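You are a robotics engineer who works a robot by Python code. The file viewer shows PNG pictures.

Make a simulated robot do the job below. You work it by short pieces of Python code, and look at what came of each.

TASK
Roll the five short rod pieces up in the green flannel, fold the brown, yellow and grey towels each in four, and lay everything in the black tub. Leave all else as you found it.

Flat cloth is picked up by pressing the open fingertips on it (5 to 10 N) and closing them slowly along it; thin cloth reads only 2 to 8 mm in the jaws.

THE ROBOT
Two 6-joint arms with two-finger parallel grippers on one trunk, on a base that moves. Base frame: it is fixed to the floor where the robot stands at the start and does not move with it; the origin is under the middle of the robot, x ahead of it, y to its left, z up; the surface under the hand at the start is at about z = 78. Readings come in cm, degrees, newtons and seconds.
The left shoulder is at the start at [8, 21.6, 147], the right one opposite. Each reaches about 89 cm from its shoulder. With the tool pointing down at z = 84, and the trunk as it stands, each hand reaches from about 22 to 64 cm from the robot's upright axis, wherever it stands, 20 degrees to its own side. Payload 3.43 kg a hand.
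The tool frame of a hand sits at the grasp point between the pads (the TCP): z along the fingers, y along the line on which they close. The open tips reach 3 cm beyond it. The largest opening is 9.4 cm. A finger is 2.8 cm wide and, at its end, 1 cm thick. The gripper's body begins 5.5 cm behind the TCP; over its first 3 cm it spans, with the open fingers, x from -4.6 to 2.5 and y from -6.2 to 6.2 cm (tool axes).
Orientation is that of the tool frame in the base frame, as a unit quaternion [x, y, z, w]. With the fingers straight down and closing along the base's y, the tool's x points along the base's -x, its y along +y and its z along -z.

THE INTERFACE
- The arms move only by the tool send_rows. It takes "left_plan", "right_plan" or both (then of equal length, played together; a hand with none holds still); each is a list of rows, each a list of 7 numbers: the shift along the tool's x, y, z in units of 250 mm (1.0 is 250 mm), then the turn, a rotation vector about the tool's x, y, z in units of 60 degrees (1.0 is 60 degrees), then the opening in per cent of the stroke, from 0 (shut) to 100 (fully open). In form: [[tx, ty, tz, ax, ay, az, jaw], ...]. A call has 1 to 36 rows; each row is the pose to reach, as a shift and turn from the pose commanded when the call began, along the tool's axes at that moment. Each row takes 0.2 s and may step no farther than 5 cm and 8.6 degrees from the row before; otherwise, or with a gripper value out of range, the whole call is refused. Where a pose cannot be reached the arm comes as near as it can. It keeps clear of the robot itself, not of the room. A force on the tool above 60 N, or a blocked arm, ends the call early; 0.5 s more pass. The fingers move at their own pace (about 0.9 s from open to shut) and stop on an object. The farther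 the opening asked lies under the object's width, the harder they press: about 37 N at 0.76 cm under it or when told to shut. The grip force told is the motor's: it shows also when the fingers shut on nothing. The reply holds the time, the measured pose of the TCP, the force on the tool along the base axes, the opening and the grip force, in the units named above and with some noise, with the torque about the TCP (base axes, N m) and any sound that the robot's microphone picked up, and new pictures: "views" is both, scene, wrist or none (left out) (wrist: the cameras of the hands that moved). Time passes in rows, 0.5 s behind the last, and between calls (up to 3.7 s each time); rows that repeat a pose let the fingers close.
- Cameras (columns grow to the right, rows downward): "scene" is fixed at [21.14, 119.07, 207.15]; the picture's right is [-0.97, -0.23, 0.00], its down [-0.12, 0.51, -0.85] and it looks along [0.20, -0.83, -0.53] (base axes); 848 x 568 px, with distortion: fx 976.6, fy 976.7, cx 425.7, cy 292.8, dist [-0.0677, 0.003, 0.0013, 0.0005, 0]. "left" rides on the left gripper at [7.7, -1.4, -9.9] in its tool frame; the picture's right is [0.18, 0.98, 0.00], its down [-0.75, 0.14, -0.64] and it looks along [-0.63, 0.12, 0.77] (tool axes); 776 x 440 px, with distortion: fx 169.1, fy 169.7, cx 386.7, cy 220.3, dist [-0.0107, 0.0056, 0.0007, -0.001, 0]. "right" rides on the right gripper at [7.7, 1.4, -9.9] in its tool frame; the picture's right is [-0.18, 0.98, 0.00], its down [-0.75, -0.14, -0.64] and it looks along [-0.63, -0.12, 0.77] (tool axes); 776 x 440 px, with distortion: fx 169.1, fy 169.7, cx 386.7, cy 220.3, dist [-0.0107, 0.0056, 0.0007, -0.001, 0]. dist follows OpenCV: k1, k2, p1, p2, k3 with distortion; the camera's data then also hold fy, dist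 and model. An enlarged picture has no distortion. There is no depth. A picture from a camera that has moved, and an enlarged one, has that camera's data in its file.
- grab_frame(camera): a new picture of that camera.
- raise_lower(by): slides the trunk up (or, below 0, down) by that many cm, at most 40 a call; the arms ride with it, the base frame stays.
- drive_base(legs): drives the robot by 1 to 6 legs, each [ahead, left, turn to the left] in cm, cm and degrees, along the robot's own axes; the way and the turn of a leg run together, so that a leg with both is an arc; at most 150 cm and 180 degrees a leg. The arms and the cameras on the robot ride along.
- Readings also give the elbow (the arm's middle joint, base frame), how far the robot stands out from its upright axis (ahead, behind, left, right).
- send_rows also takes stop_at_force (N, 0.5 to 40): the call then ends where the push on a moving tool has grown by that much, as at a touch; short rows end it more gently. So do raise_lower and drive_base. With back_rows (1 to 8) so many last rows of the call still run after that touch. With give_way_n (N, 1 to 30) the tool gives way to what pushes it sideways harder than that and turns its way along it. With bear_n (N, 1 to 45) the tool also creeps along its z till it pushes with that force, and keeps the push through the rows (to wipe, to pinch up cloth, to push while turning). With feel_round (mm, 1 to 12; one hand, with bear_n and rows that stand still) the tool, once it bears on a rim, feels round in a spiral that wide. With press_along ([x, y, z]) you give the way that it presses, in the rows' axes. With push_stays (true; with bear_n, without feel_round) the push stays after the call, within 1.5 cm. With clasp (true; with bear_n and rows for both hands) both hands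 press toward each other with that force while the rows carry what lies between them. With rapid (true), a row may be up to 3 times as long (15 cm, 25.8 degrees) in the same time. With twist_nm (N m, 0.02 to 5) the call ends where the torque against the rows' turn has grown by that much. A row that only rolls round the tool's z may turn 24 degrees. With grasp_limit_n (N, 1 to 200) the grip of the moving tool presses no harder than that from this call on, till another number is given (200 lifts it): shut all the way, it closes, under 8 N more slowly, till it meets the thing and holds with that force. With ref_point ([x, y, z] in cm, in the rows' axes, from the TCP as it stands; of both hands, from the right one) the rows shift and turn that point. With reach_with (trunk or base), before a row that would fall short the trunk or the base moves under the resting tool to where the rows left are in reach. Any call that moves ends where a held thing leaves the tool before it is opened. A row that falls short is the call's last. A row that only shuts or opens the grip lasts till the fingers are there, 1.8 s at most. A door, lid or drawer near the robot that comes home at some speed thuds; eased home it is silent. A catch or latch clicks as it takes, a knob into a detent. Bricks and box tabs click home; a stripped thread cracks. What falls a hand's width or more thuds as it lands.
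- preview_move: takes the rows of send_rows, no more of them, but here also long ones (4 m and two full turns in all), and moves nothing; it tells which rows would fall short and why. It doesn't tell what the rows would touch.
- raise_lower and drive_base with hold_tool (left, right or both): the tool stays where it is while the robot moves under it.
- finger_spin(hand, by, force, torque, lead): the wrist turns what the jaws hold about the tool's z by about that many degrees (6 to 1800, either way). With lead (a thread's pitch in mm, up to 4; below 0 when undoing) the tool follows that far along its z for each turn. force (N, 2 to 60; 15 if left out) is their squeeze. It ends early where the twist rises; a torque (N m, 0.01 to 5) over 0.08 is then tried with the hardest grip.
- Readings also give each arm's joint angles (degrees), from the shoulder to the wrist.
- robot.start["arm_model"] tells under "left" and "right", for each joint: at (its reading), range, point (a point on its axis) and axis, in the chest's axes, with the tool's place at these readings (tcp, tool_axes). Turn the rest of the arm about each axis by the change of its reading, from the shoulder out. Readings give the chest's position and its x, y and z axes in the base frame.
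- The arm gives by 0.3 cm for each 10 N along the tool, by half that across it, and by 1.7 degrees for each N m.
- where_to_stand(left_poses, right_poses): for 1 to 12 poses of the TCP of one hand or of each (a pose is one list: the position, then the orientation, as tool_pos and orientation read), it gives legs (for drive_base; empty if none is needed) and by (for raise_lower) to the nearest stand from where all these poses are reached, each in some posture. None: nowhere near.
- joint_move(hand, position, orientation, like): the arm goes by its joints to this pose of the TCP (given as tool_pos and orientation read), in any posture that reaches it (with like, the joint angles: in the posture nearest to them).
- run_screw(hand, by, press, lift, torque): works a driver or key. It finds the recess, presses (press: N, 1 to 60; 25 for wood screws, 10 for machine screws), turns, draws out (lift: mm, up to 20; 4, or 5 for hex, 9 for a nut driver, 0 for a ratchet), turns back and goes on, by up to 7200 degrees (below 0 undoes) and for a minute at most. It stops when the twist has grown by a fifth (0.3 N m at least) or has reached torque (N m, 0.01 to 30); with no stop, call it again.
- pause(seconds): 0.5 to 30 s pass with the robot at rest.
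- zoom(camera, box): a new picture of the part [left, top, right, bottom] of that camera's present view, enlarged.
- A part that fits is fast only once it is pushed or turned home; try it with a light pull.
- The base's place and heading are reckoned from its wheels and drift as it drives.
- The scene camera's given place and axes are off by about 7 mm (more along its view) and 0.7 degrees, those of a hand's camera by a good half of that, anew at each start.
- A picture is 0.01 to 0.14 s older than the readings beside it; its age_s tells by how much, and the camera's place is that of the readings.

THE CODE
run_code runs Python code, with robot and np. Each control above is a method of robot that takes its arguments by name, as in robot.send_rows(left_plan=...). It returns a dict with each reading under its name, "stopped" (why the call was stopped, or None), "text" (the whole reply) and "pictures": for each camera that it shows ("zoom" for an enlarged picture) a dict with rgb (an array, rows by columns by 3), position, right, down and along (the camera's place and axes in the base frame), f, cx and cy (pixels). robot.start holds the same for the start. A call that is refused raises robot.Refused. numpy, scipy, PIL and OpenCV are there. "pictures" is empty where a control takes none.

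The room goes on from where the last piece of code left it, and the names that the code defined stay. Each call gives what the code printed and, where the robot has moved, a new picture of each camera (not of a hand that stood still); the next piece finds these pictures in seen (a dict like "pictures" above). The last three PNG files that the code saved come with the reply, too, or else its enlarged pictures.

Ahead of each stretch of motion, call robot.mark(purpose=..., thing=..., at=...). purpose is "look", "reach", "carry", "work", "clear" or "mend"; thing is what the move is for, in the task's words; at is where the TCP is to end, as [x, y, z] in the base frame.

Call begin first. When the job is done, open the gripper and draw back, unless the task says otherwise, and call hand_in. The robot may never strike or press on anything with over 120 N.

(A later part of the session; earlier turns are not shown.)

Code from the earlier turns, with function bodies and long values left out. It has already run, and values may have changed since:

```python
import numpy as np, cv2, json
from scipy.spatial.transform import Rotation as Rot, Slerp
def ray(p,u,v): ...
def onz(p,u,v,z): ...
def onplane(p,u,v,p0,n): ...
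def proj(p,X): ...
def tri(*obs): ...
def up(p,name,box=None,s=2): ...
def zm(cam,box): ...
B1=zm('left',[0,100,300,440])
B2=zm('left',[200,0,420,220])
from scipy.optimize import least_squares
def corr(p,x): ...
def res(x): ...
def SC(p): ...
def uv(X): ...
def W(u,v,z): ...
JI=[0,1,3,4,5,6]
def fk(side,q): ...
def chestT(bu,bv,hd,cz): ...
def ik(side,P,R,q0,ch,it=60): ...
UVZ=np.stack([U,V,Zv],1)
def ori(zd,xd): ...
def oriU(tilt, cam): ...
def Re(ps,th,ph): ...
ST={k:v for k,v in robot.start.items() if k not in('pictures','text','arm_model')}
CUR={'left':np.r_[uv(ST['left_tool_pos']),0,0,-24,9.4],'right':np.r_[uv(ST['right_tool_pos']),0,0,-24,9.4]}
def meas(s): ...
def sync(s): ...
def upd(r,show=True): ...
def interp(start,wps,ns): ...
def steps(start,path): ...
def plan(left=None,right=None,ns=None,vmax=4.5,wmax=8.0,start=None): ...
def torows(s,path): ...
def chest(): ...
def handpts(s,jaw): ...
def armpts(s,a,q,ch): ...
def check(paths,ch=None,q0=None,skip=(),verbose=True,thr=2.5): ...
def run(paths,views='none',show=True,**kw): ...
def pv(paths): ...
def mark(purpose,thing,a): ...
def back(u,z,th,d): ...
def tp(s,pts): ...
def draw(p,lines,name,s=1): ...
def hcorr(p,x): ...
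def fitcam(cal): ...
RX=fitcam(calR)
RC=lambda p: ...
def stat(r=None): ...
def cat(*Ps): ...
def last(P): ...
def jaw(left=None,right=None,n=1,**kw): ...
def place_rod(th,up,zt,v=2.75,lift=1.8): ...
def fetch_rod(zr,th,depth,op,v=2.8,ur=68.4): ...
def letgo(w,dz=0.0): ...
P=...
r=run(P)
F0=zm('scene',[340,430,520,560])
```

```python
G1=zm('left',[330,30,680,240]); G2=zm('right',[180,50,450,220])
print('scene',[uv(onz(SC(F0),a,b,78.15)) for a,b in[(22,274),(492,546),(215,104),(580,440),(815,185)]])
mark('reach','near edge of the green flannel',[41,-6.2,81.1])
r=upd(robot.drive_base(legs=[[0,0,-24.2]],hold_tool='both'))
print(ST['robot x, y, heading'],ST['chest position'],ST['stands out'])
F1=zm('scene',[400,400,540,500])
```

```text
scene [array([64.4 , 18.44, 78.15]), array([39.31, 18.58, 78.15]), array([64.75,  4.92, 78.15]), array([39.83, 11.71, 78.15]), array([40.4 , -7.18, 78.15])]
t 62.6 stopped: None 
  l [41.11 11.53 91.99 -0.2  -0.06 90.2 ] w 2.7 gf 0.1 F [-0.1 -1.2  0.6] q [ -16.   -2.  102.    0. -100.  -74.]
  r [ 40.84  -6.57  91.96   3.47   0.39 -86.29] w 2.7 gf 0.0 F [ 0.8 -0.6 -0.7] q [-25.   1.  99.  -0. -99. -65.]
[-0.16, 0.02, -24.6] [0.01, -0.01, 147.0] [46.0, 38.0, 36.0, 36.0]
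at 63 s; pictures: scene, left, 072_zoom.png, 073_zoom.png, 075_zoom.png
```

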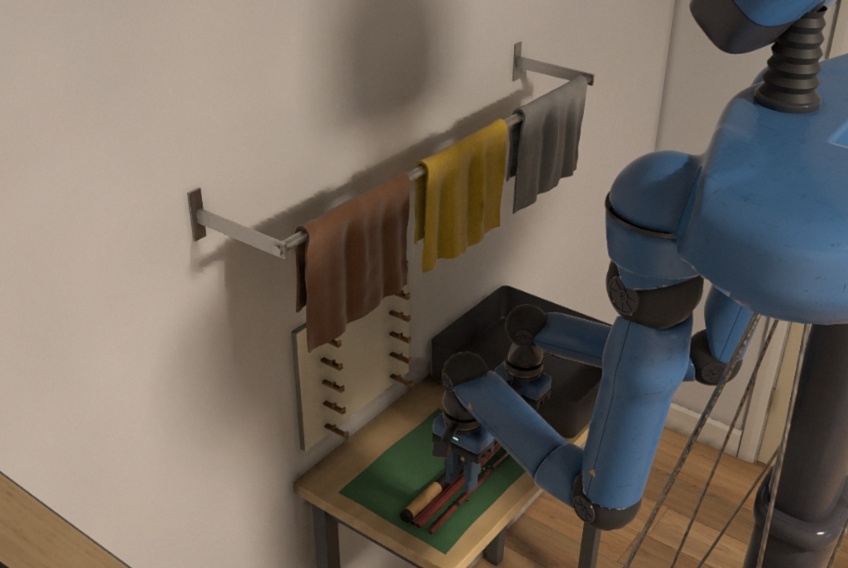

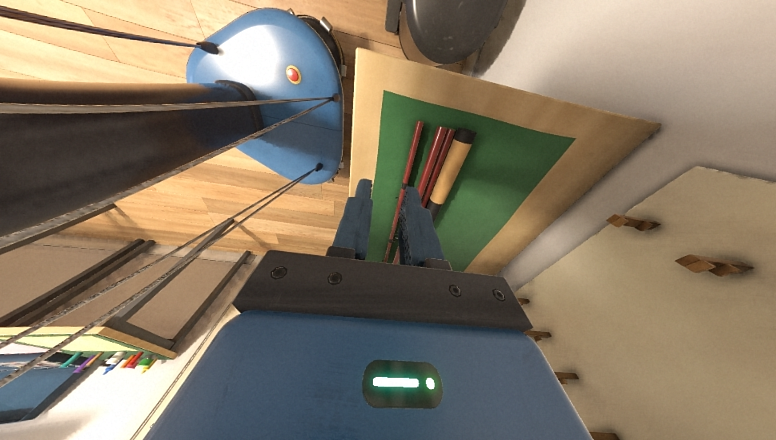

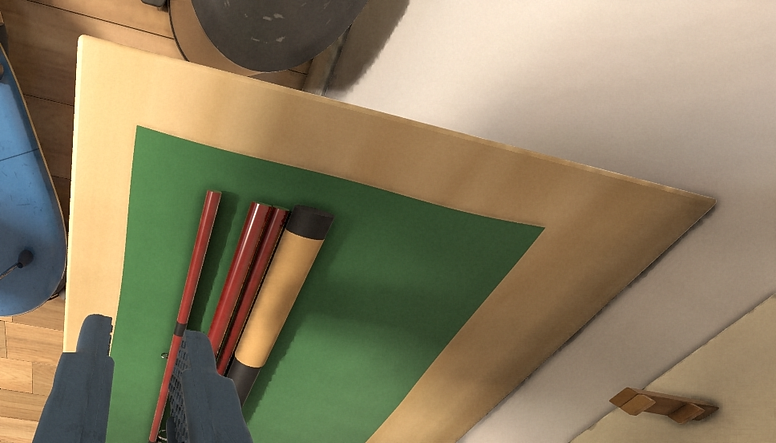

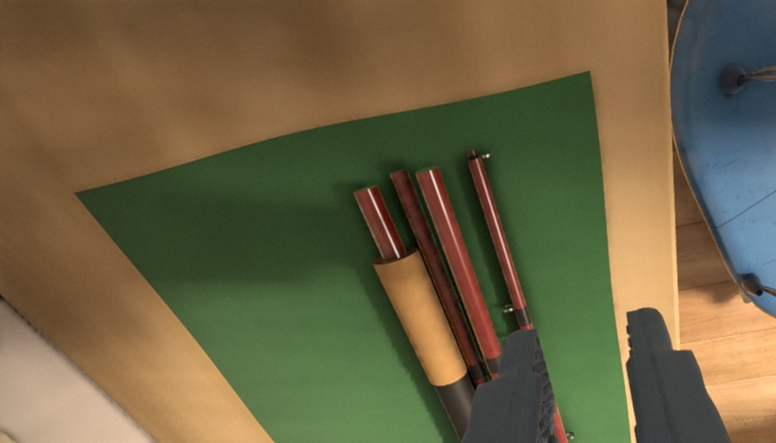

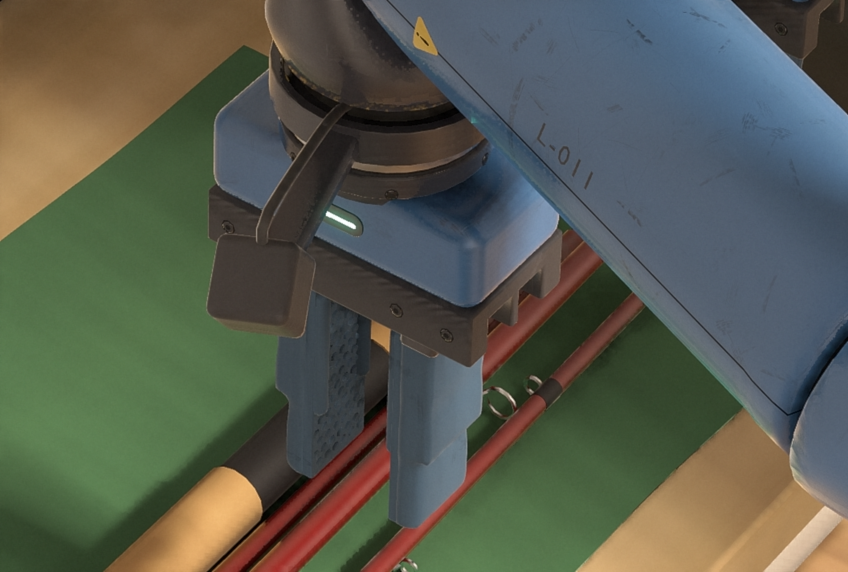

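```python
DRR=Rot.from_euler('z',0.39,degrees=True).as_matrix(); DRT=np.zeros(3)
def meas(s): return DRR@np.array(ST[s+'_tool_pos'],float)+DRT, DRR@Rot.from_quat(ST[s+'_orientation']).as_matrix()
def chest(): return DRR@np.array(ST['chest position'],float)+DRT, DRR@np.array(ST['chest axes'],float).T
def drift(p):
    q=dict(p); q['position']=DRR@np.array(p['position'])+DRT
    for k in('right','down','along'): q[k]=DRR@np.array(p[k])
    return q
def mark(purpose,thing,a): robot.mark(purpose=purpose,thing=thing,at=[round(float(x),1) for x in DRR.T@(W(*a[:3])-DRT)])
def sync(s):
    P,R=meas(s); c=CUR[s].copy()
    f=lambda e: np.r_[Rot.from_matrix(Re(*e).T@R).as_rotvec()*57.3,0.15*(e[0]-c[3]),0.01*(e[1:]-c[4:6])]
    CUR[s]=np.r_[uv(P),least_squares(f,c[3:6]).x,c[6]]
CUR['right'][3]=0; CUR['left'][3]=0
for s in CUR: sync(s)
stat()
calL=[(G1,W(39.32,18.58,78.15),(137,126),2),(G1,W(64.42,18.45,78.15),(545,227),2),(B2,W(39.32,18.58,78.15),(438,58),2),(B2,W(64.42,18.45,78.15),(335,362),2),(B1,W(68.4,16.82,108.08),(92,372),2),(B1,W(68.43,16.8,103.13),(186,282),2),(B1,W(68.41,16.79,98.28),(243,226),2)]
LX=fitcam(calL)
print('L edge',[uv(onz(hcorr(G1,LX),a,b,78.15))[:2] for a,b in[(137,126),(127,220),(118,300),(113,370),(108,440)]])
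print('L rod2',[uv(onz(hcorr(G1,LX),a,b,79.1))[:2] for a,b in[(213,195),(181,328)]])
print('R edge',[uv(onz(RC(G2),a,b,78.15))[:2] for a,b in[(590,71),(603,180),(615,300),(628,420),(76,193),(180,317),(270,440),(300,132)]])
print('R rods',[uv(onz(RC(G2),a,b,z))[:2] for a,b,z in[(473,153,78.6),(476,163,79.1),(522,318,79.1),(428,172,78.8),(398,174,78.7),(367,191,79.4)]])
print('S edge',[uv(onz(SC(F1),a,b,78.15))[:2] for a,b in[(578,570),(660,485),(740,410),(245,45),(120,152),(0,240)]])
def HC(s,box=None):
    p=zm(s,box) if box is not None else robot.grab_frame(camera=s)['pictures'][s]
    return hcorr(drift(p),LX if s=='left' else RX)
def SZ(box): return SC(zm('scene',box))
```

```text
l [41.03 11.81 91.99  0.01 -0.06 90.01] w 2.7 gf 0.1 F [-0.1 -1.2  0.6] q [ -16.   -2.  102.    0. -100.  -74.]
  r [ 40.89  -6.29  91.96   0.07   0.38 -90.08] w 2.7 gf 0.0 F [ 0.8 -0.6 -0.7] q [-25.   1.  99.  -0. -99. -65.]
[-0.03 -0.4  -0.2   0.14 -0.14  0.17] [-0.01  0.52 -0.44 -0.31  0.08 -0.46  0.94 -0.41 -0.16  0.13 -0.28  0.17  0.42  0.11 -0.04 -0.67 -0.34  0.29 -0.27  0.33]
L edge [array([39.31, 18.62]), array([39.5 , 14.07]), array([39.68,  8.91]), array([40.12,  2.94]), array([40.72, -5.19])]
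L rod2 [array([44.02, 16.45]), array([44.35,  8.11])]
R edge [array([ 39.61, -13.17]), array([39.62, -9.23]), array([39.77, -3.4 ]), array([39.92,  5.06]), array([ 64.3 , -13.27]), array([64.14, -6.92]), array([64.8 ,  2.23]), array([ 52.47, -13.48])]
R rods [array([ 45.15, -11.39]), array([ 45.04, -11.05]), array([44.9 , -3.72]), array([ 47.33, -11.09]), array([ 48.73, -11.25]), array([ 50.12, -10.95])]
S edge [array([39.66,  1.78]), array([39.7 , -3.24]), array([39.54, -7.98]), array([ 64.48, -13.49]), array([64.4 , -5.83]), array([64.82,  0.56])]
at 63 s; pictures: none, as the robot has not moved
```

```python
mark('reach','near edge of the green flannel',[41.3,11.8,81.1])
r=upd(robot.raise_lower(by=-9))
P=plan(left=[[41.3,11.8,81.5,0,0,90,2.4]],right=[[41.3,-6.2,81.5,0,0,-90,2.4]],ns=[4]); check(P)
r=run(P)
def pinch(w0,hands=('left','right'),n0=5,n1=8,bear=7,**kw):
    rows=[[0,0,0,0,0,0,w0/9.4*100]]*n0+[[0,0,0,0,0,0,float(w/9.4*100)] for w in np.linspace(w0,0,n1+1)[1:]]+[[0,0,0,0,0,0,0]]*2
    for s in hands: CUR[s][6]=0
    return upd(robot.send_rows(**{s+'_plan':rows for s in hands},bear_n=bear,**kw))
G1=HC('left',[290,100,490,240]); G2=HC('right',[290,100,490,240])
```

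```text
t 64.3 stopped: None 
  l [41.05 11.84 83.03  0.01 -0.06 90.02] w 2.7 gf 0.2 F [-1.  -0.5  0.9] q [ -16.   -2.  102.    0. -100.  -74.]
  r [ 40.89  -6.3   83.     0.11   0.38 -89.94] w 2.7 gf 0.0 F [ 0.2 -0.5 -1.7] q [-25.   1.  99.  -0. -99. -65.]
left 4 rows; ik err 0.0 @ 2 qmin [ -16.   -2.   99.    0. -100.  -74.] qmax [-16.  -2. 101.   0. -97. -74.] dq 1.0 {'table': (0.5, 3, 0)}
right 4 rows; ik err 0.01 @ 2 qmin [-25.   1.  95.  -0. -99. -65.] qmax [-25.   2.  98.   0. -97. -65.] dq 1.0 {'table': (0.5, 3, 0)}
 arm gap 8.8 @ 3
t 65.5 stopped: None 
  l [41.27 11.81 81.48  0.   -0.06 90.01] w 2.39 gf 0.1 F [ 0.1  0.  -0.2] q [-16.  -2.  99.   0. -97. -74.]
  r [ 41.33  -6.15  81.52   0.02  -0.12 -90.13] w 2.39 gf 0.0 F [-0.2 -1.1 -1.5] q [-25.   2.  95.  -0. -97. -65.]
at 66 s; pictures: scene, right, left, 079_zoom.png, 080_zoom.png
```

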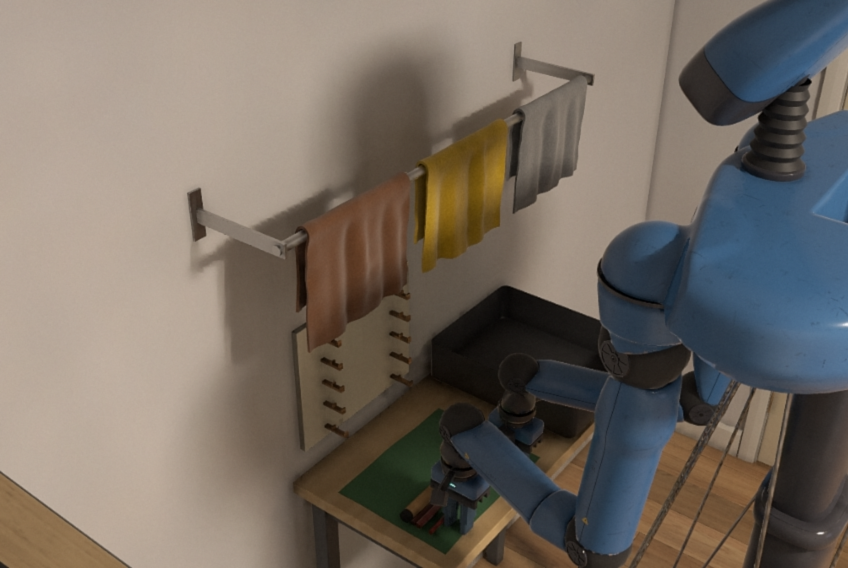

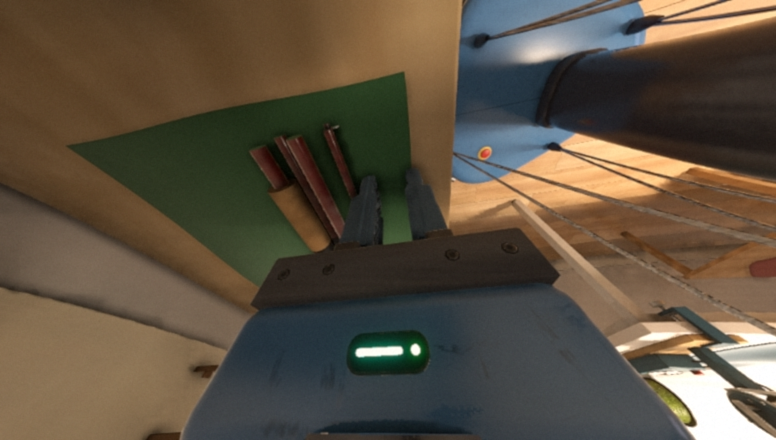

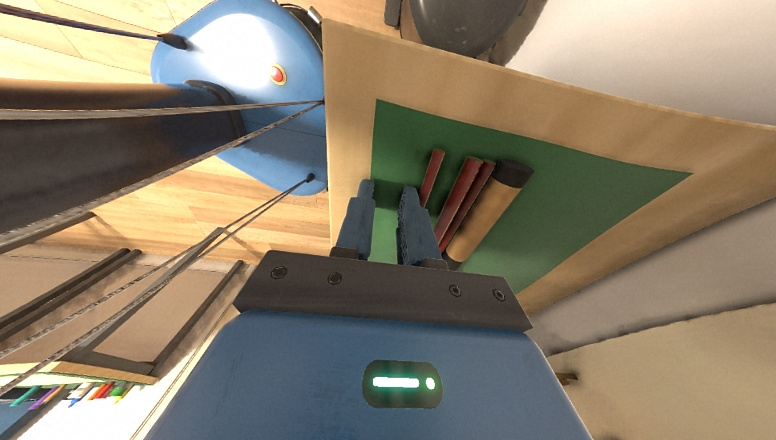

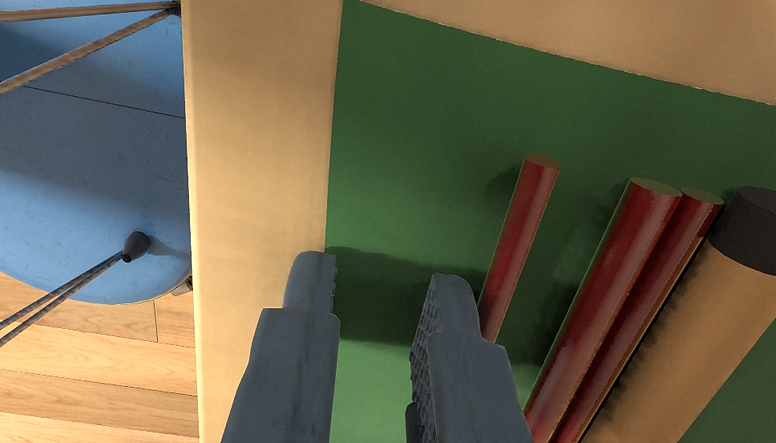

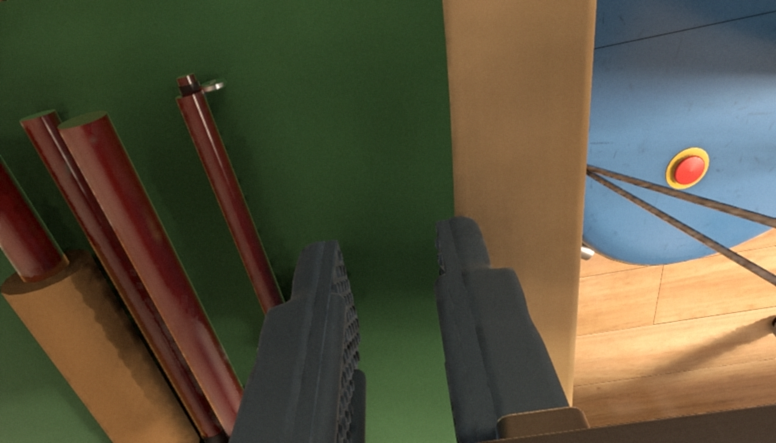

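```python
mark('work','pinch up the edge of the green flannel',[41.3,11.8,81.0])
r=pinch(2.4,grasp_limit_n=200)
G1=HC('left',[290,80,490,220]); G2=HC('right',[290,80,490,220]); F0=SZ([380,470,520,565])
```

```text
t 70.6 stopped: None 
  l [41.25 11.73 81.12 -0.02  0.35 89.99] w 0.18 gf 36.9 F [ 0.8 -1.3  6.8] q [-16.  -2.  98.   0. -96. -74.]
  r [ 41.29  -6.12  81.12   0.01   0.1  -90.04] w 0.18 gf 37.2 F [-1.2 -1.7  6.9] q [-25.   2.  94.  -0. -96. -65.]
at 71 s; pictures: scene, right, left, 083_zoom.png, 084_zoom.png, 085_zoom.png
```

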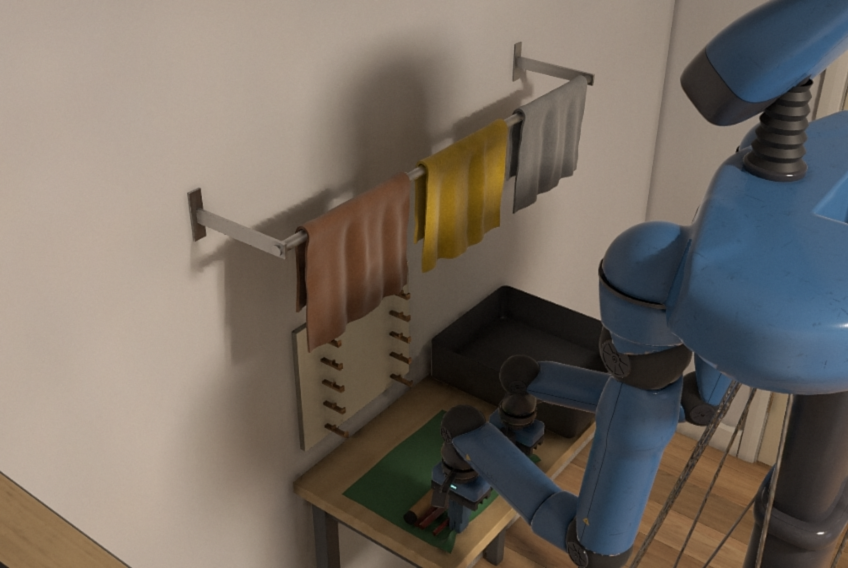

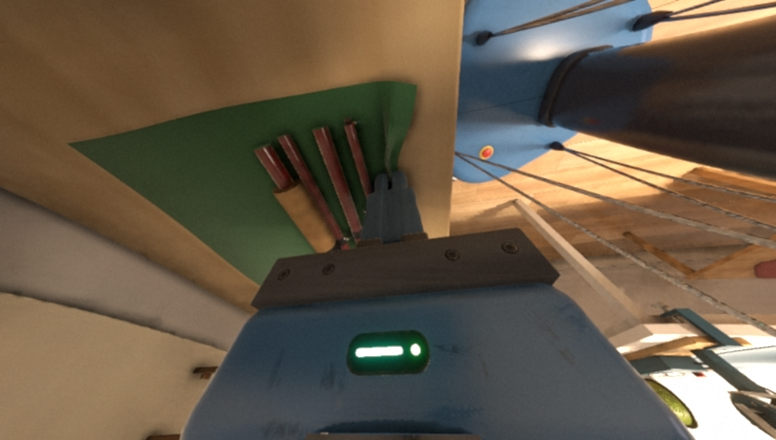

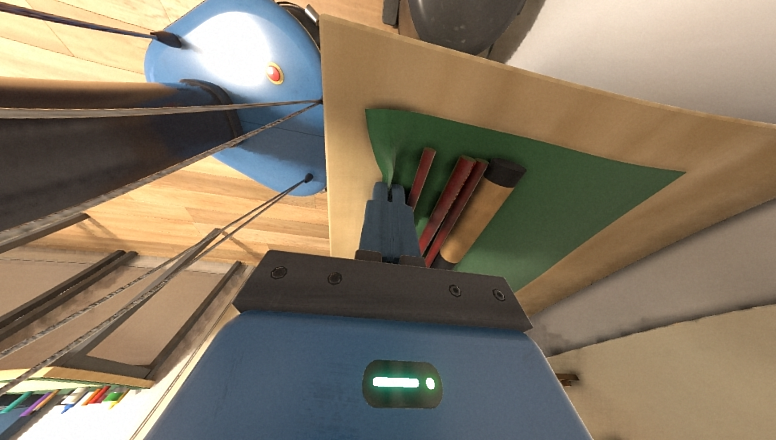

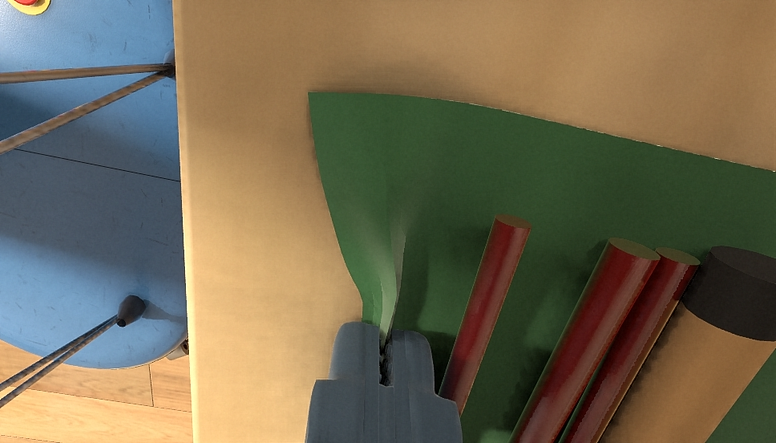

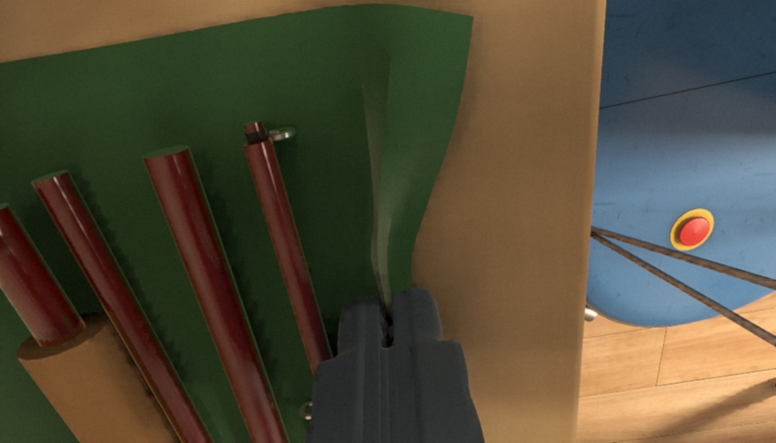

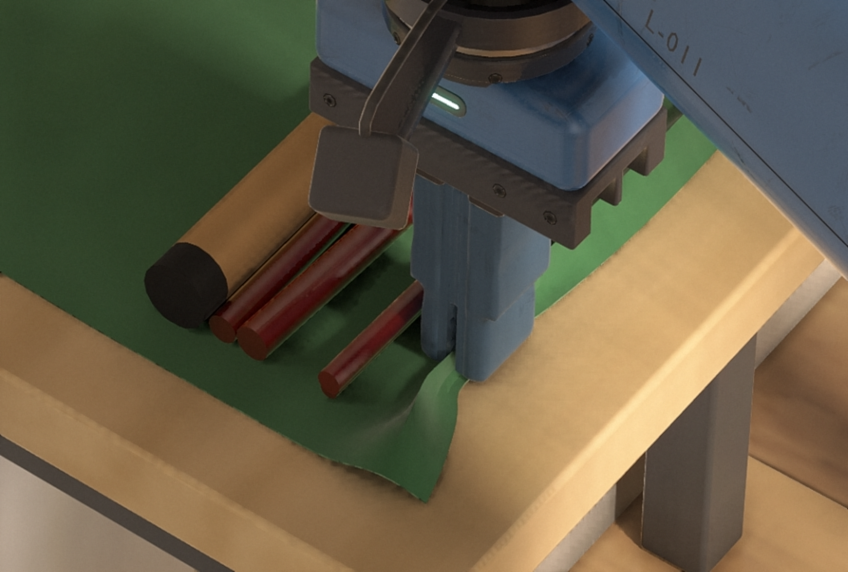

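```python
def tipw(u,v,zt,th,ph,w,ps=0,d=3.0):   # waypoint from the place of the fingertips
    t=np.radians(th); p=np.radians(ps)
    return [u-d*np.sin(t)*np.cos(p),v-d*np.sin(t)*np.sin(p),zt+d*np.cos(t),ps,th,ph,w]
def both(pts,vl,vr,w=0):
    return dict(left=[tipw(p[0],vl,p[1],p[2],90,p[3] if len(p)>3 else w) for p in pts],right=[tipw(p[0],vr,p[1],p[2],-90,p[3] if len(p)>3 else w) for p in pts])
mark('work','roll the edge of the green flannel over the rod pieces',[44,11.8,85.5])
P=plan(**both([(40.7,78.8,0),(39.7,79.4,0),(41.0,81.4,0),(44.0,82.5,0)],11.8,-6.2),ns=[3,3,5,5]); check(P)
r=run(P)
G1=HC('left',[260,60,560,260]); G2=HC('right',[230,60,530,260]); F0=SZ([380,460,530,565])
```

```text
left 16 rows; ik err 0.01 @ 12 qmin [ -17.   -4.   98.   -0. -104.  -75.] qmax [-15.   3. 104.   0. -96. -73.] dq 1.0 {'table': (0.2, 0, 37)}
right 16 rows; ik err 0.01 @ 12 qmin [ -26.   -0.   94.    0. -103.  -67.] qmax [-23.   6. 100.   0. -96. -64.] dq 1.0 {'table': (0.2, 0, 1)}
 arm gap 8.7 @ 0
t 74.1 stopped: None 
  l [44.06 11.79 85.18  0.   -0.41 90.01] w 0.18 gf 36.5 F [-0.5 -2.   0.3] q [ -15.    3.  100.    0. -104.  -75.]
  r [ 43.98  -6.26  85.03   0.01  -0.06 -90.14] w 0.18 gf 36.6 F [ 0.6  0.5 -1.5] q [ -23.    6.   96.    0. -102.  -67.]
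at 74 s; pictures: scene, right, left, 088_zoom.png, 089_zoom.png, 090_zoom.png
```

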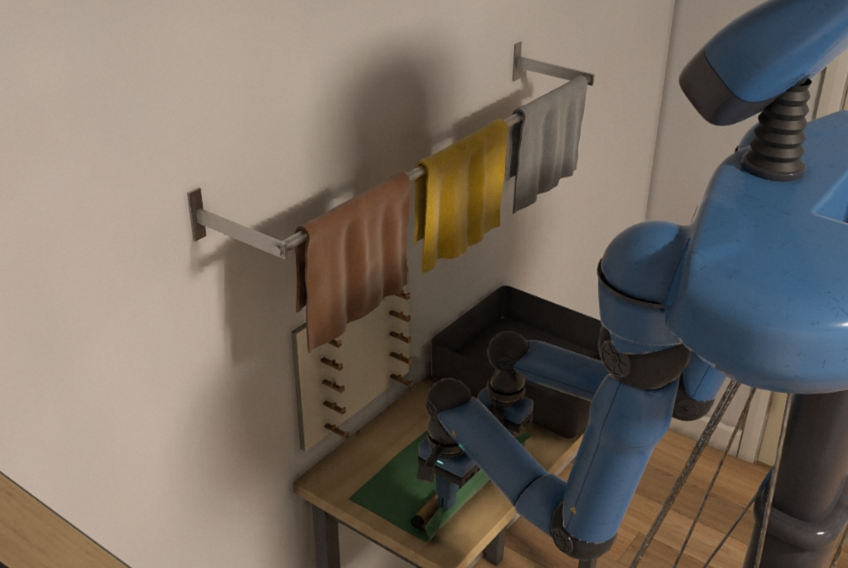

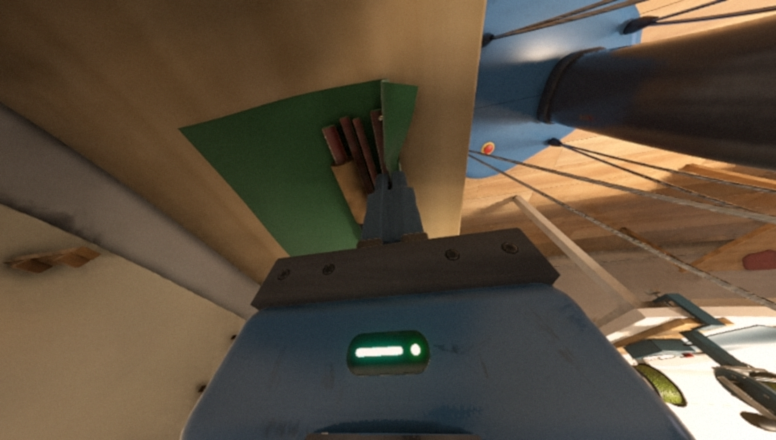

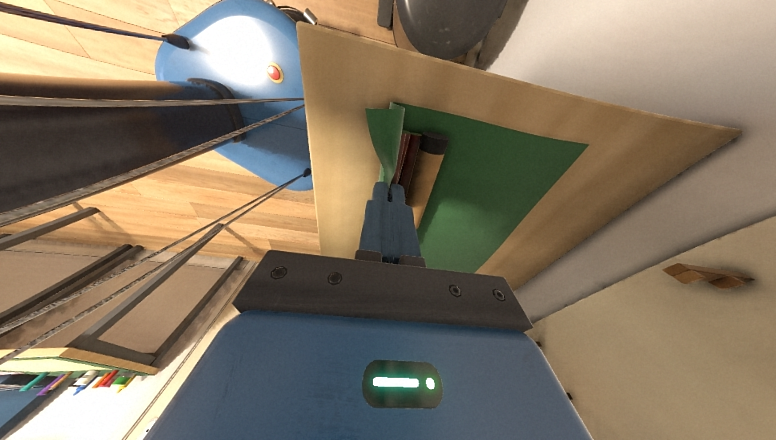

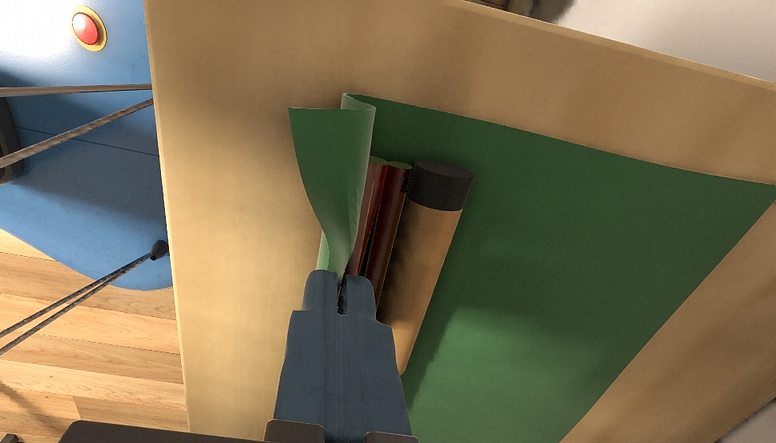

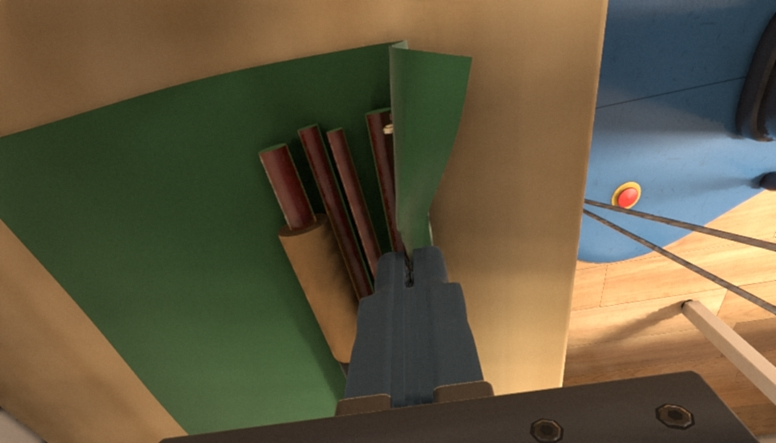

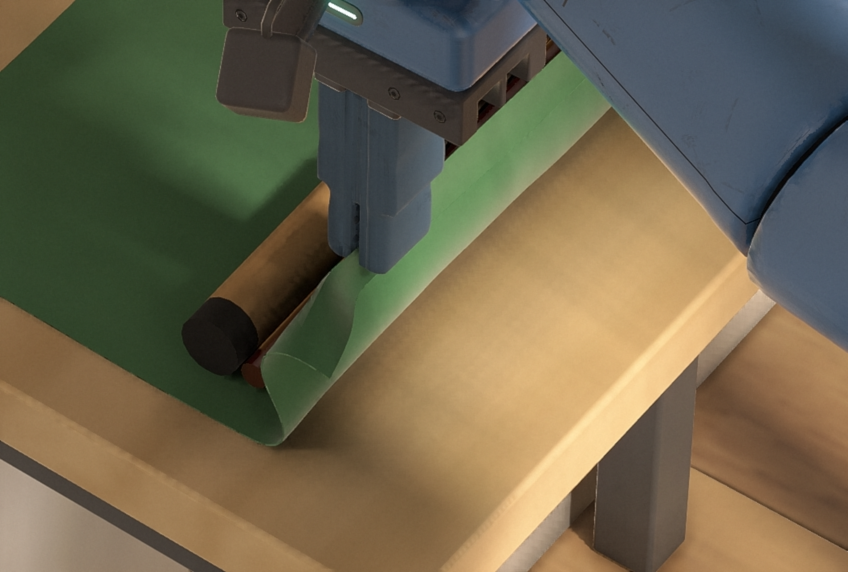

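```python
print('handle',uv(onz(G1,443,175,79.4)),uv(onz(G2,274,153,79.4)),'far',uv(onz(G1,775,185,78.15)))
mark('work','roll the edge of the green flannel over the rod pieces',[49,11.8,84])
P=plan(**both([(46.5,81.9,-3),(48.8,81.15,-8)],11.8,-6.2),ns=[4,5]); check(P)
r=run(P)
G1=HC('left',[260,60,560,260]); G2=HC('right',[230,60,530,260]); F0=SZ([370,460,510,555])
```

```text
handle [47.35 16.47 79.4 ] [ 48.6  -10.98  79.4 ] far [61.47 18.42 78.15]
left 9 rows; ik err 0.0 @ 0 qmin [ -15.    4.   82.    0. -105.  -77.] qmax [ -12.   15.   99.    2. -104.  -75.] dq 3.0 {}
right 9 rows; ik err 0.0 @ 0 qmin [ -23.    6.   78.    0. -104.  -70.] qmax [ -19.   18.   96.    3. -102.  -67.] dq 3.0 {}
 arm gap 8.8 @ 8
t 76.4 stopped: None 
  l [49.19 11.81 84.16 -0.55 -7.67 89.43] w 0.18 gf 37.3 F [-1.  -1.1  1. ] q [ -12.   15.   83.    2. -105.  -77.]
  r [ 49.31  -6.2   84.16  -0.29  -7.98 -90.47] w 0.18 gf 37.0 F [ 0.7  0.4 -1.2] q [ -19.   18.   78.    3. -104.  -70.]
at 77 s; pictures: scene, right, left, 093_zoom.png, 094_zoom.png, 095_zoom.png
```

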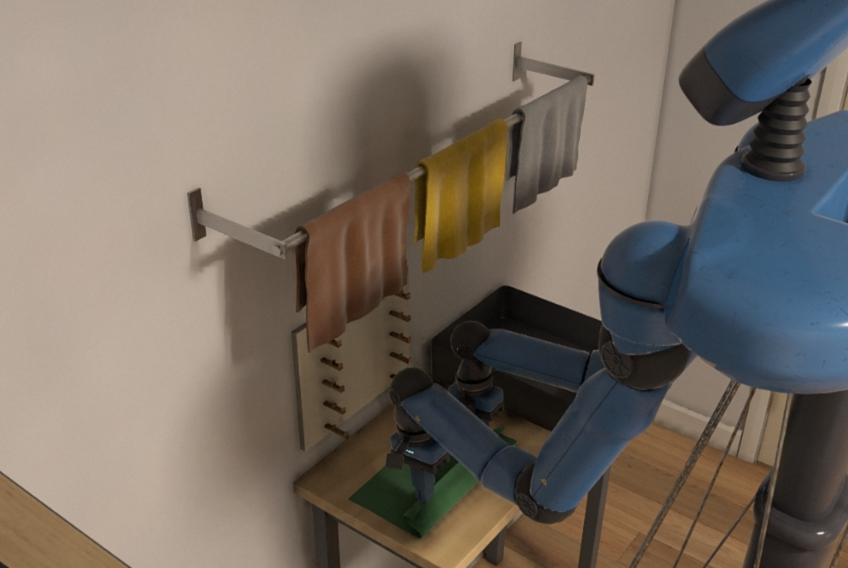

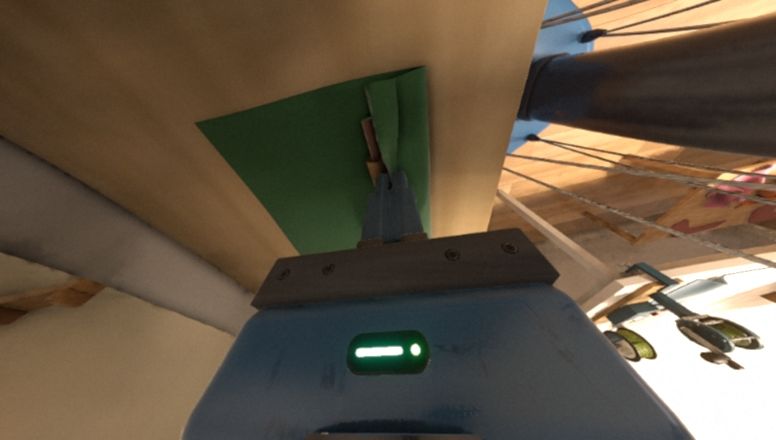

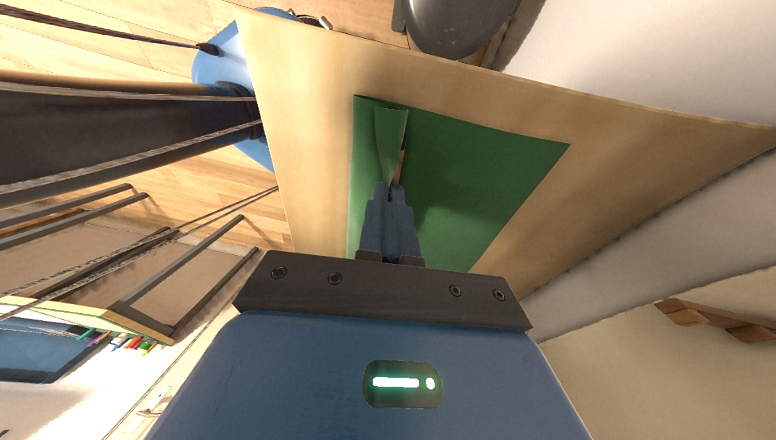

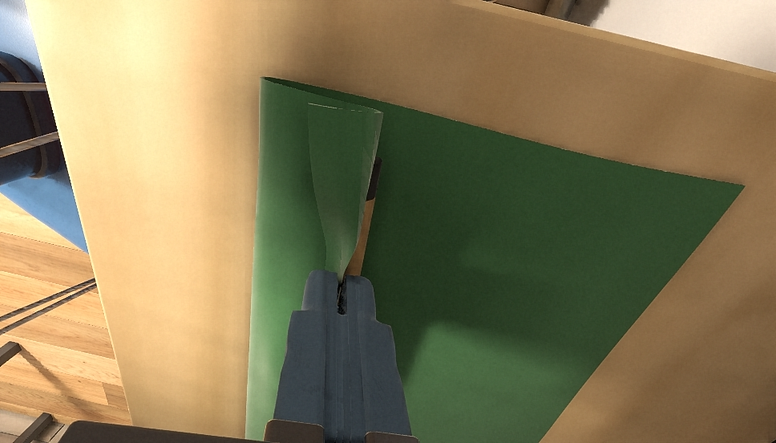

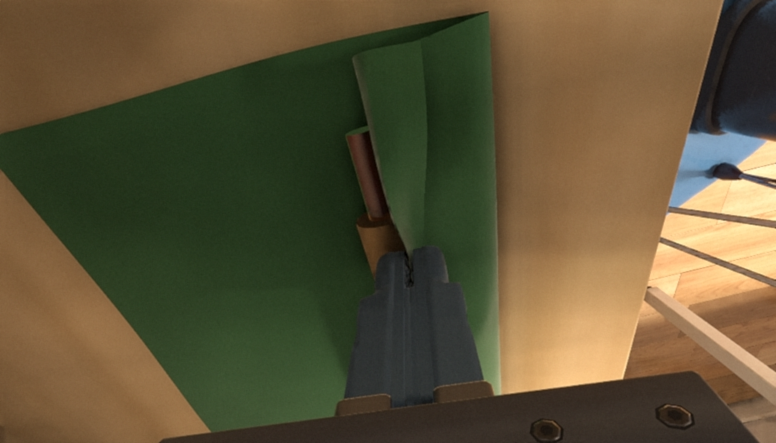

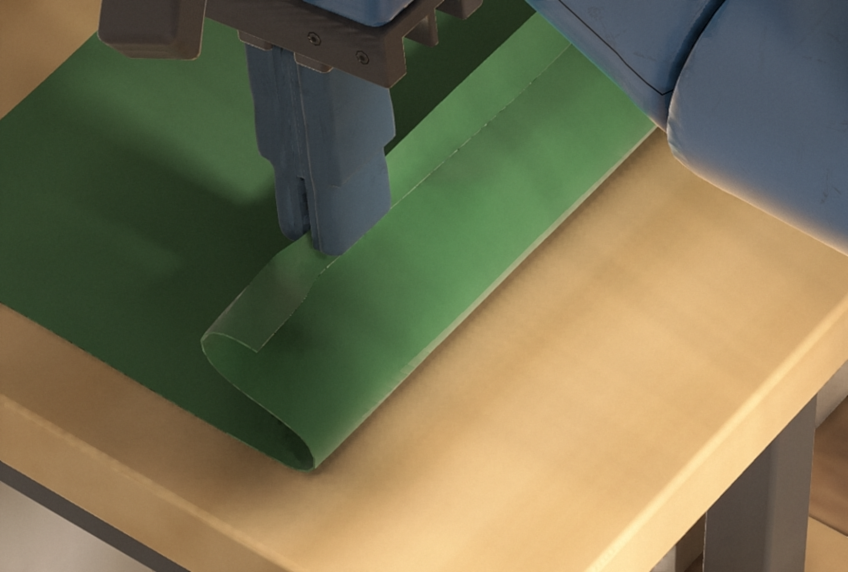

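```python
print('fold',uv(onz(SC(F0) if False else F0,310,468,78.3)),uv(onz(F0,655,128,78.7)),uv(onz(G2,488,13,78.7)),'handle',uv(onz(G2,358,132,79.4)),'far',uv(onz(G1,744,185,78.15)),uv(onz(G2,0,134,78.15)))
mark('clear','green flannel',[53,11.8,87])
r=jaw(left=2.4,right=2.4)
P=plan(**both([(50.3,82.6,-6),(54.5,84.0,0)],11.8,-6.2,w=2.4),ns=[3,4]); check(P)
r=run(P)
G1=HC('left',[230,60,530,260]); G2=HC('right',[260,60,560,260]); F0=SZ([350,450,500,555])
```

```text
fold [44.99 18.23 78.3 ] [44.89  0.25 78.7 ] [ 45.11 -13.33  78.7 ] handle [ 49.92 -11.12  79.4 ] far [61.93 18.45 78.15] [ 61.38 -13.27  78.15]
t 77.3 stopped: None 
  l [49.21 11.85 84.14  0.2  -8.01 90.29] w 2.37 gf 0.1 F [-1.3 -0.6  1. ] q [ -12.   15.   82.    2. -105.  -77.]
  r [ 49.29  -6.2   84.14  -0.46  -7.99 -90.55] w 2.37 gf 0.1 F [ 0.6 -0.3 -1. ] q [ -19.   18.   78.    3. -104.  -70.]
left 7 rows; ik err 0.01 @ 2 qmin [ -12.   15.   81.   -0. -106.  -78.] qmax [ -12.   19.   83.    2. -101.  -77.] dq 2.0 {}
right 7 rows; ik err 0.01 @ 2 qmin [ -19.   18.   77.    0. -104.  -72.] qmax [-18.  22.  79.   3. -99. -70.] dq 1.0 {}
 arm gap 8.8 @ 2
t 79.3 stopped: None 
  l [54.53 11.86 87.04  0.    0.06 90.01] w 2.37 gf 0.1 F [ 0.2 -1.4  0.5] q [ -12.   19.   82.   -0. -101.  -78.]
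  r [ 54.51  -6.25  87.    -0.01  -0.25 -89.65] w 2.37 gf 0.1 F [ 1.  -0.4 -0.2] q [ -18.   22.   77.    0. -100.  -72.]
at 79 s; pictures: scene, right, left, 099_zoom.png, 100_zoom.png, 101_zoom.png
```

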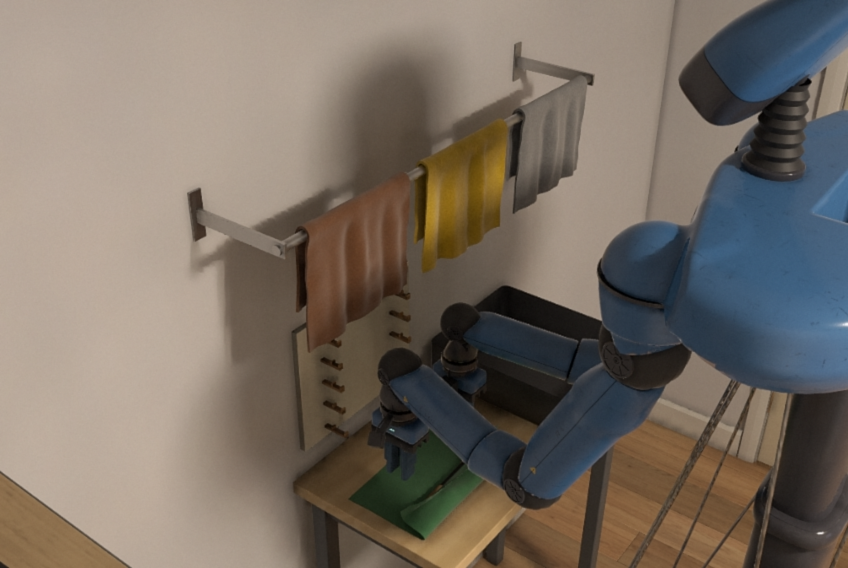

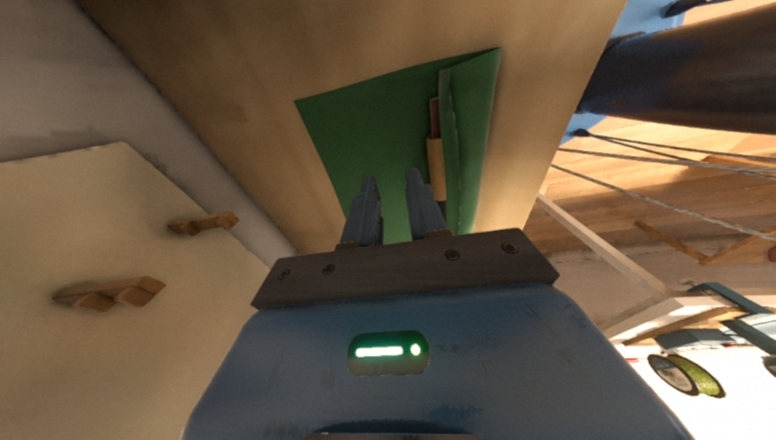

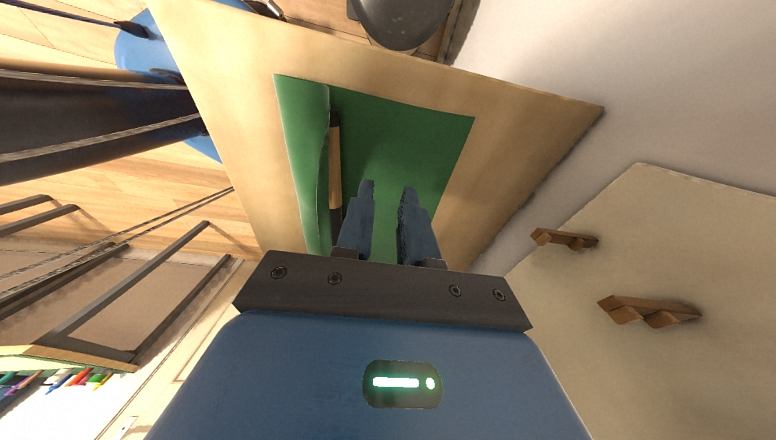

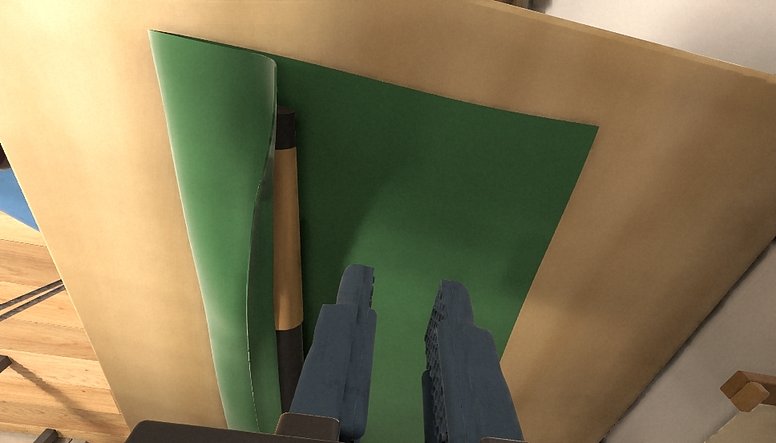

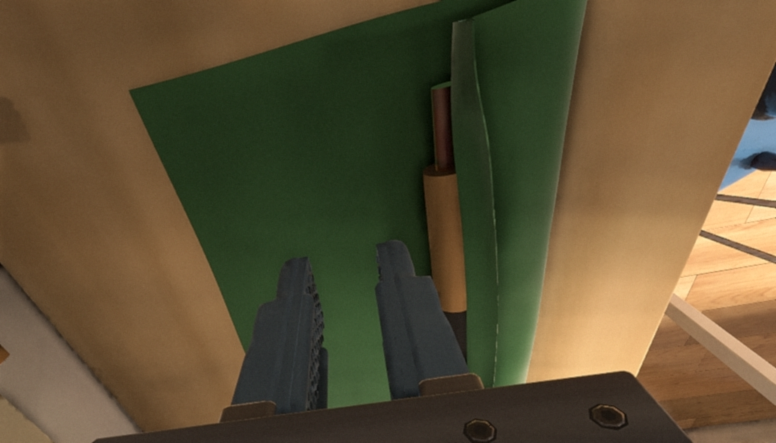

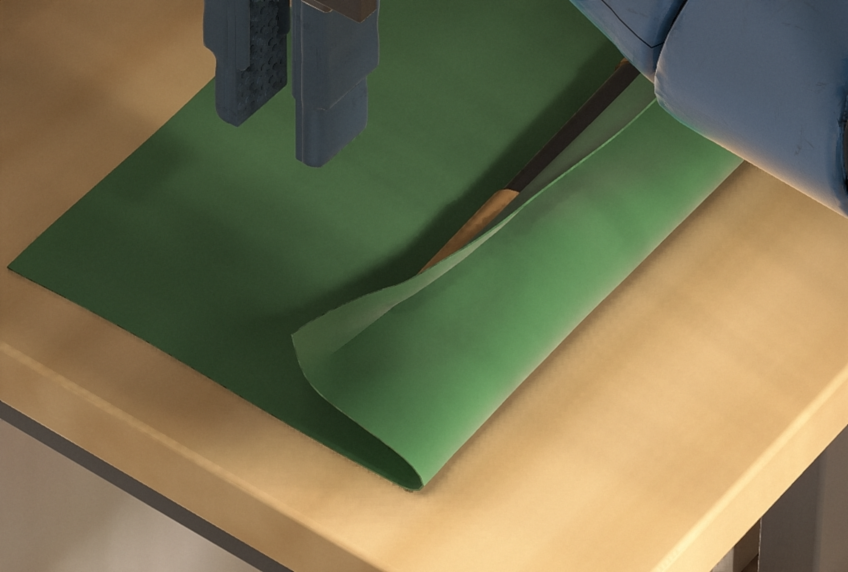

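```python
def tang(p,a,b,zc,r):   # centre u of a cylinder along v whose far outline is seen at this pixel
    o,d=ray(p,a,b); o=uv(o); d=uv(d); n=np.array([-d[2],d[0]]); n/=np.linalg.norm(n)
    if n[0]<0: n=-n
    uc=o[0]+(-r-(zc-o[2])*n[1])/n[0]; return round(uc,2), round(o[1]+d[1]*(zc-o[2])/d[2],1)
print('handle L',tang(G1,297,150,79.4,1.13),tang(G1,302,325,79.4,1.13),'R',tang(G2,424,172,79.4,1.13),tang(G2,438,308,79.4,1.13))
print('hook corner',tri((G1,276,62),(F0,292,335))[0]@UVZ)
for a,b in[(258,190),(250,270),(252,390)]:
    print([uv(onz(G1,a,b,z)).round(1) for z in(81.5,82.5)])
for a,b in[(400,285),(520,210),(650,102)]:
    print([uv(onz(F0,a,b,z)).round(1) for z in(81.5,82.5)])
print([uv(onz(G2,a,b,82)).round(1) for a,b in[(472,20),(487,140),(497,300)]])
print('far edge',[uv(onz(G1,a,b,78.15)).round(2)[:2] for a,b in[(598,126),(545,260),(505,365)]],[uv(onz(G2,a,b,78.15)).round(2)[:2] for a,b in[(131,90),(190,215),(245,350)]])
print('fold',[uv(onz(G1,a,b,78.7)).round(2)[:2] for a,b in[(149,31),(185,225),(224,425)]],[uv(onz(G2,a,b,78.7)).round(2)[:2] for a,b in[(586,2),(555,190),(528,380)]])
```

```text
handle L (np.float64(48.25), np.float64(15.5)) (np.float64(48.58), np.float64(6.4)) R (np.float64(49.68), np.float64(-8.2)) (np.float64(49.19), np.float64(-1.0))
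hook corner [49.39 18.49 82.28]
[array([48.4, 14.3, 81.5]), array([48.7, 14.6, 82.5])]
[array([47.8, 10.7, 81.5]), array([48.2, 11.3, 82.5])]
[array([47.3,  2.8, 81.5]), array([47.7,  3.9, 82.5])]
[array([48.5, 13.8, 81.5]), array([47.8, 14.7, 82.5])]
[array([47.4,  8.5, 81.5]), array([46.8,  9.4, 82.5])]
[array([47. ,  1.4, 81.5]), array([46.4,  2.3, 82.5])]
[array([ 49.7, -12.9,  82. ]), array([49.1, -9.6, 82. ]), array([48.2, -2.7, 82. ])]
far edge [array([61.85, 18.47]), array([62.24, 12.25]), array([62.82,  4.72])] [array([ 62.24, -13.29]), array([62.09, -8.1 ]), array([62.4 ,  0.68])]
fold [array([43.88, 18.26]), array([43.85, 10.93]), array([43.93, -4.54])] [array([ 44.82, -12.55]), array([44.73, -6.04]), array([44.27,  6.59])]
at 79 s; pictures: none, as the robot has not moved
```

```python
mark('work','tuck the edge of the green flannel round the rod pieces',[50.9,9.8,81.9])
def lr(pts,vl,vr):
    return dict(left=[tipw(p[0],vl,p[2],p[3],90,p[4]) for p in pts],right=[tipw(p[1],vr,p[2],p[3],-90,p[4]) for p in pts])
P=plan(**lr([(46.6,47.3,84.0,0,0),(45.1,45.8,81.9,0,0),(45.6,46.3,81.05,0,0),(48.5,49.35,81.1,0,0),(50.5,51.35,80.9,0,0),(50.95,51.8,78.95,0,0)],9.8,-4.2),ns=[4,2,2,4,3,4]); check(P)
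r=run(P)
G1=HC('left',[260,60,560,260]); G2=HC('right',[230,60,530,260]); F0=SZ([350,450,500,555])
```

```text
left 19 rows; ik err 0.01 @ 11 qmin [ -17.    5.   80.   -0. -105.  -78.] qmax [-12.  18.  98.  -0. -94. -72.] dq 5.0 {'table': (0.9, 18, 0)}
right 19 rows; ik err 0.01 @ 16 qmin [ -25.   10.   73.    0. -104.  -71.] qmax [-19.  21.  92.   0. -92. -65.] dq 5.0 {'table': (0.9, 18, 0)}
 arm gap 4.8 @ 6
t 83.4 stopped: None 
  l [50.93  9.76 81.95  0.    0.06 90.01] w 0.0 gf 28.9 F [-1.1 -0.9  1.1] q [-15.  14.  80.  -0. -94. -75.]
  r [ 51.77  -4.21  81.97   0.     0.41 -90.05] w 0.0 gf 24.8 F [ 0.4  0.9 -0.5] q [-22.  19.  74.  -0. -92. -68.]
at 83 s; pictures: scene, right, left, 104_zoom.png, 105_zoom.png, 106_zoom.png
```

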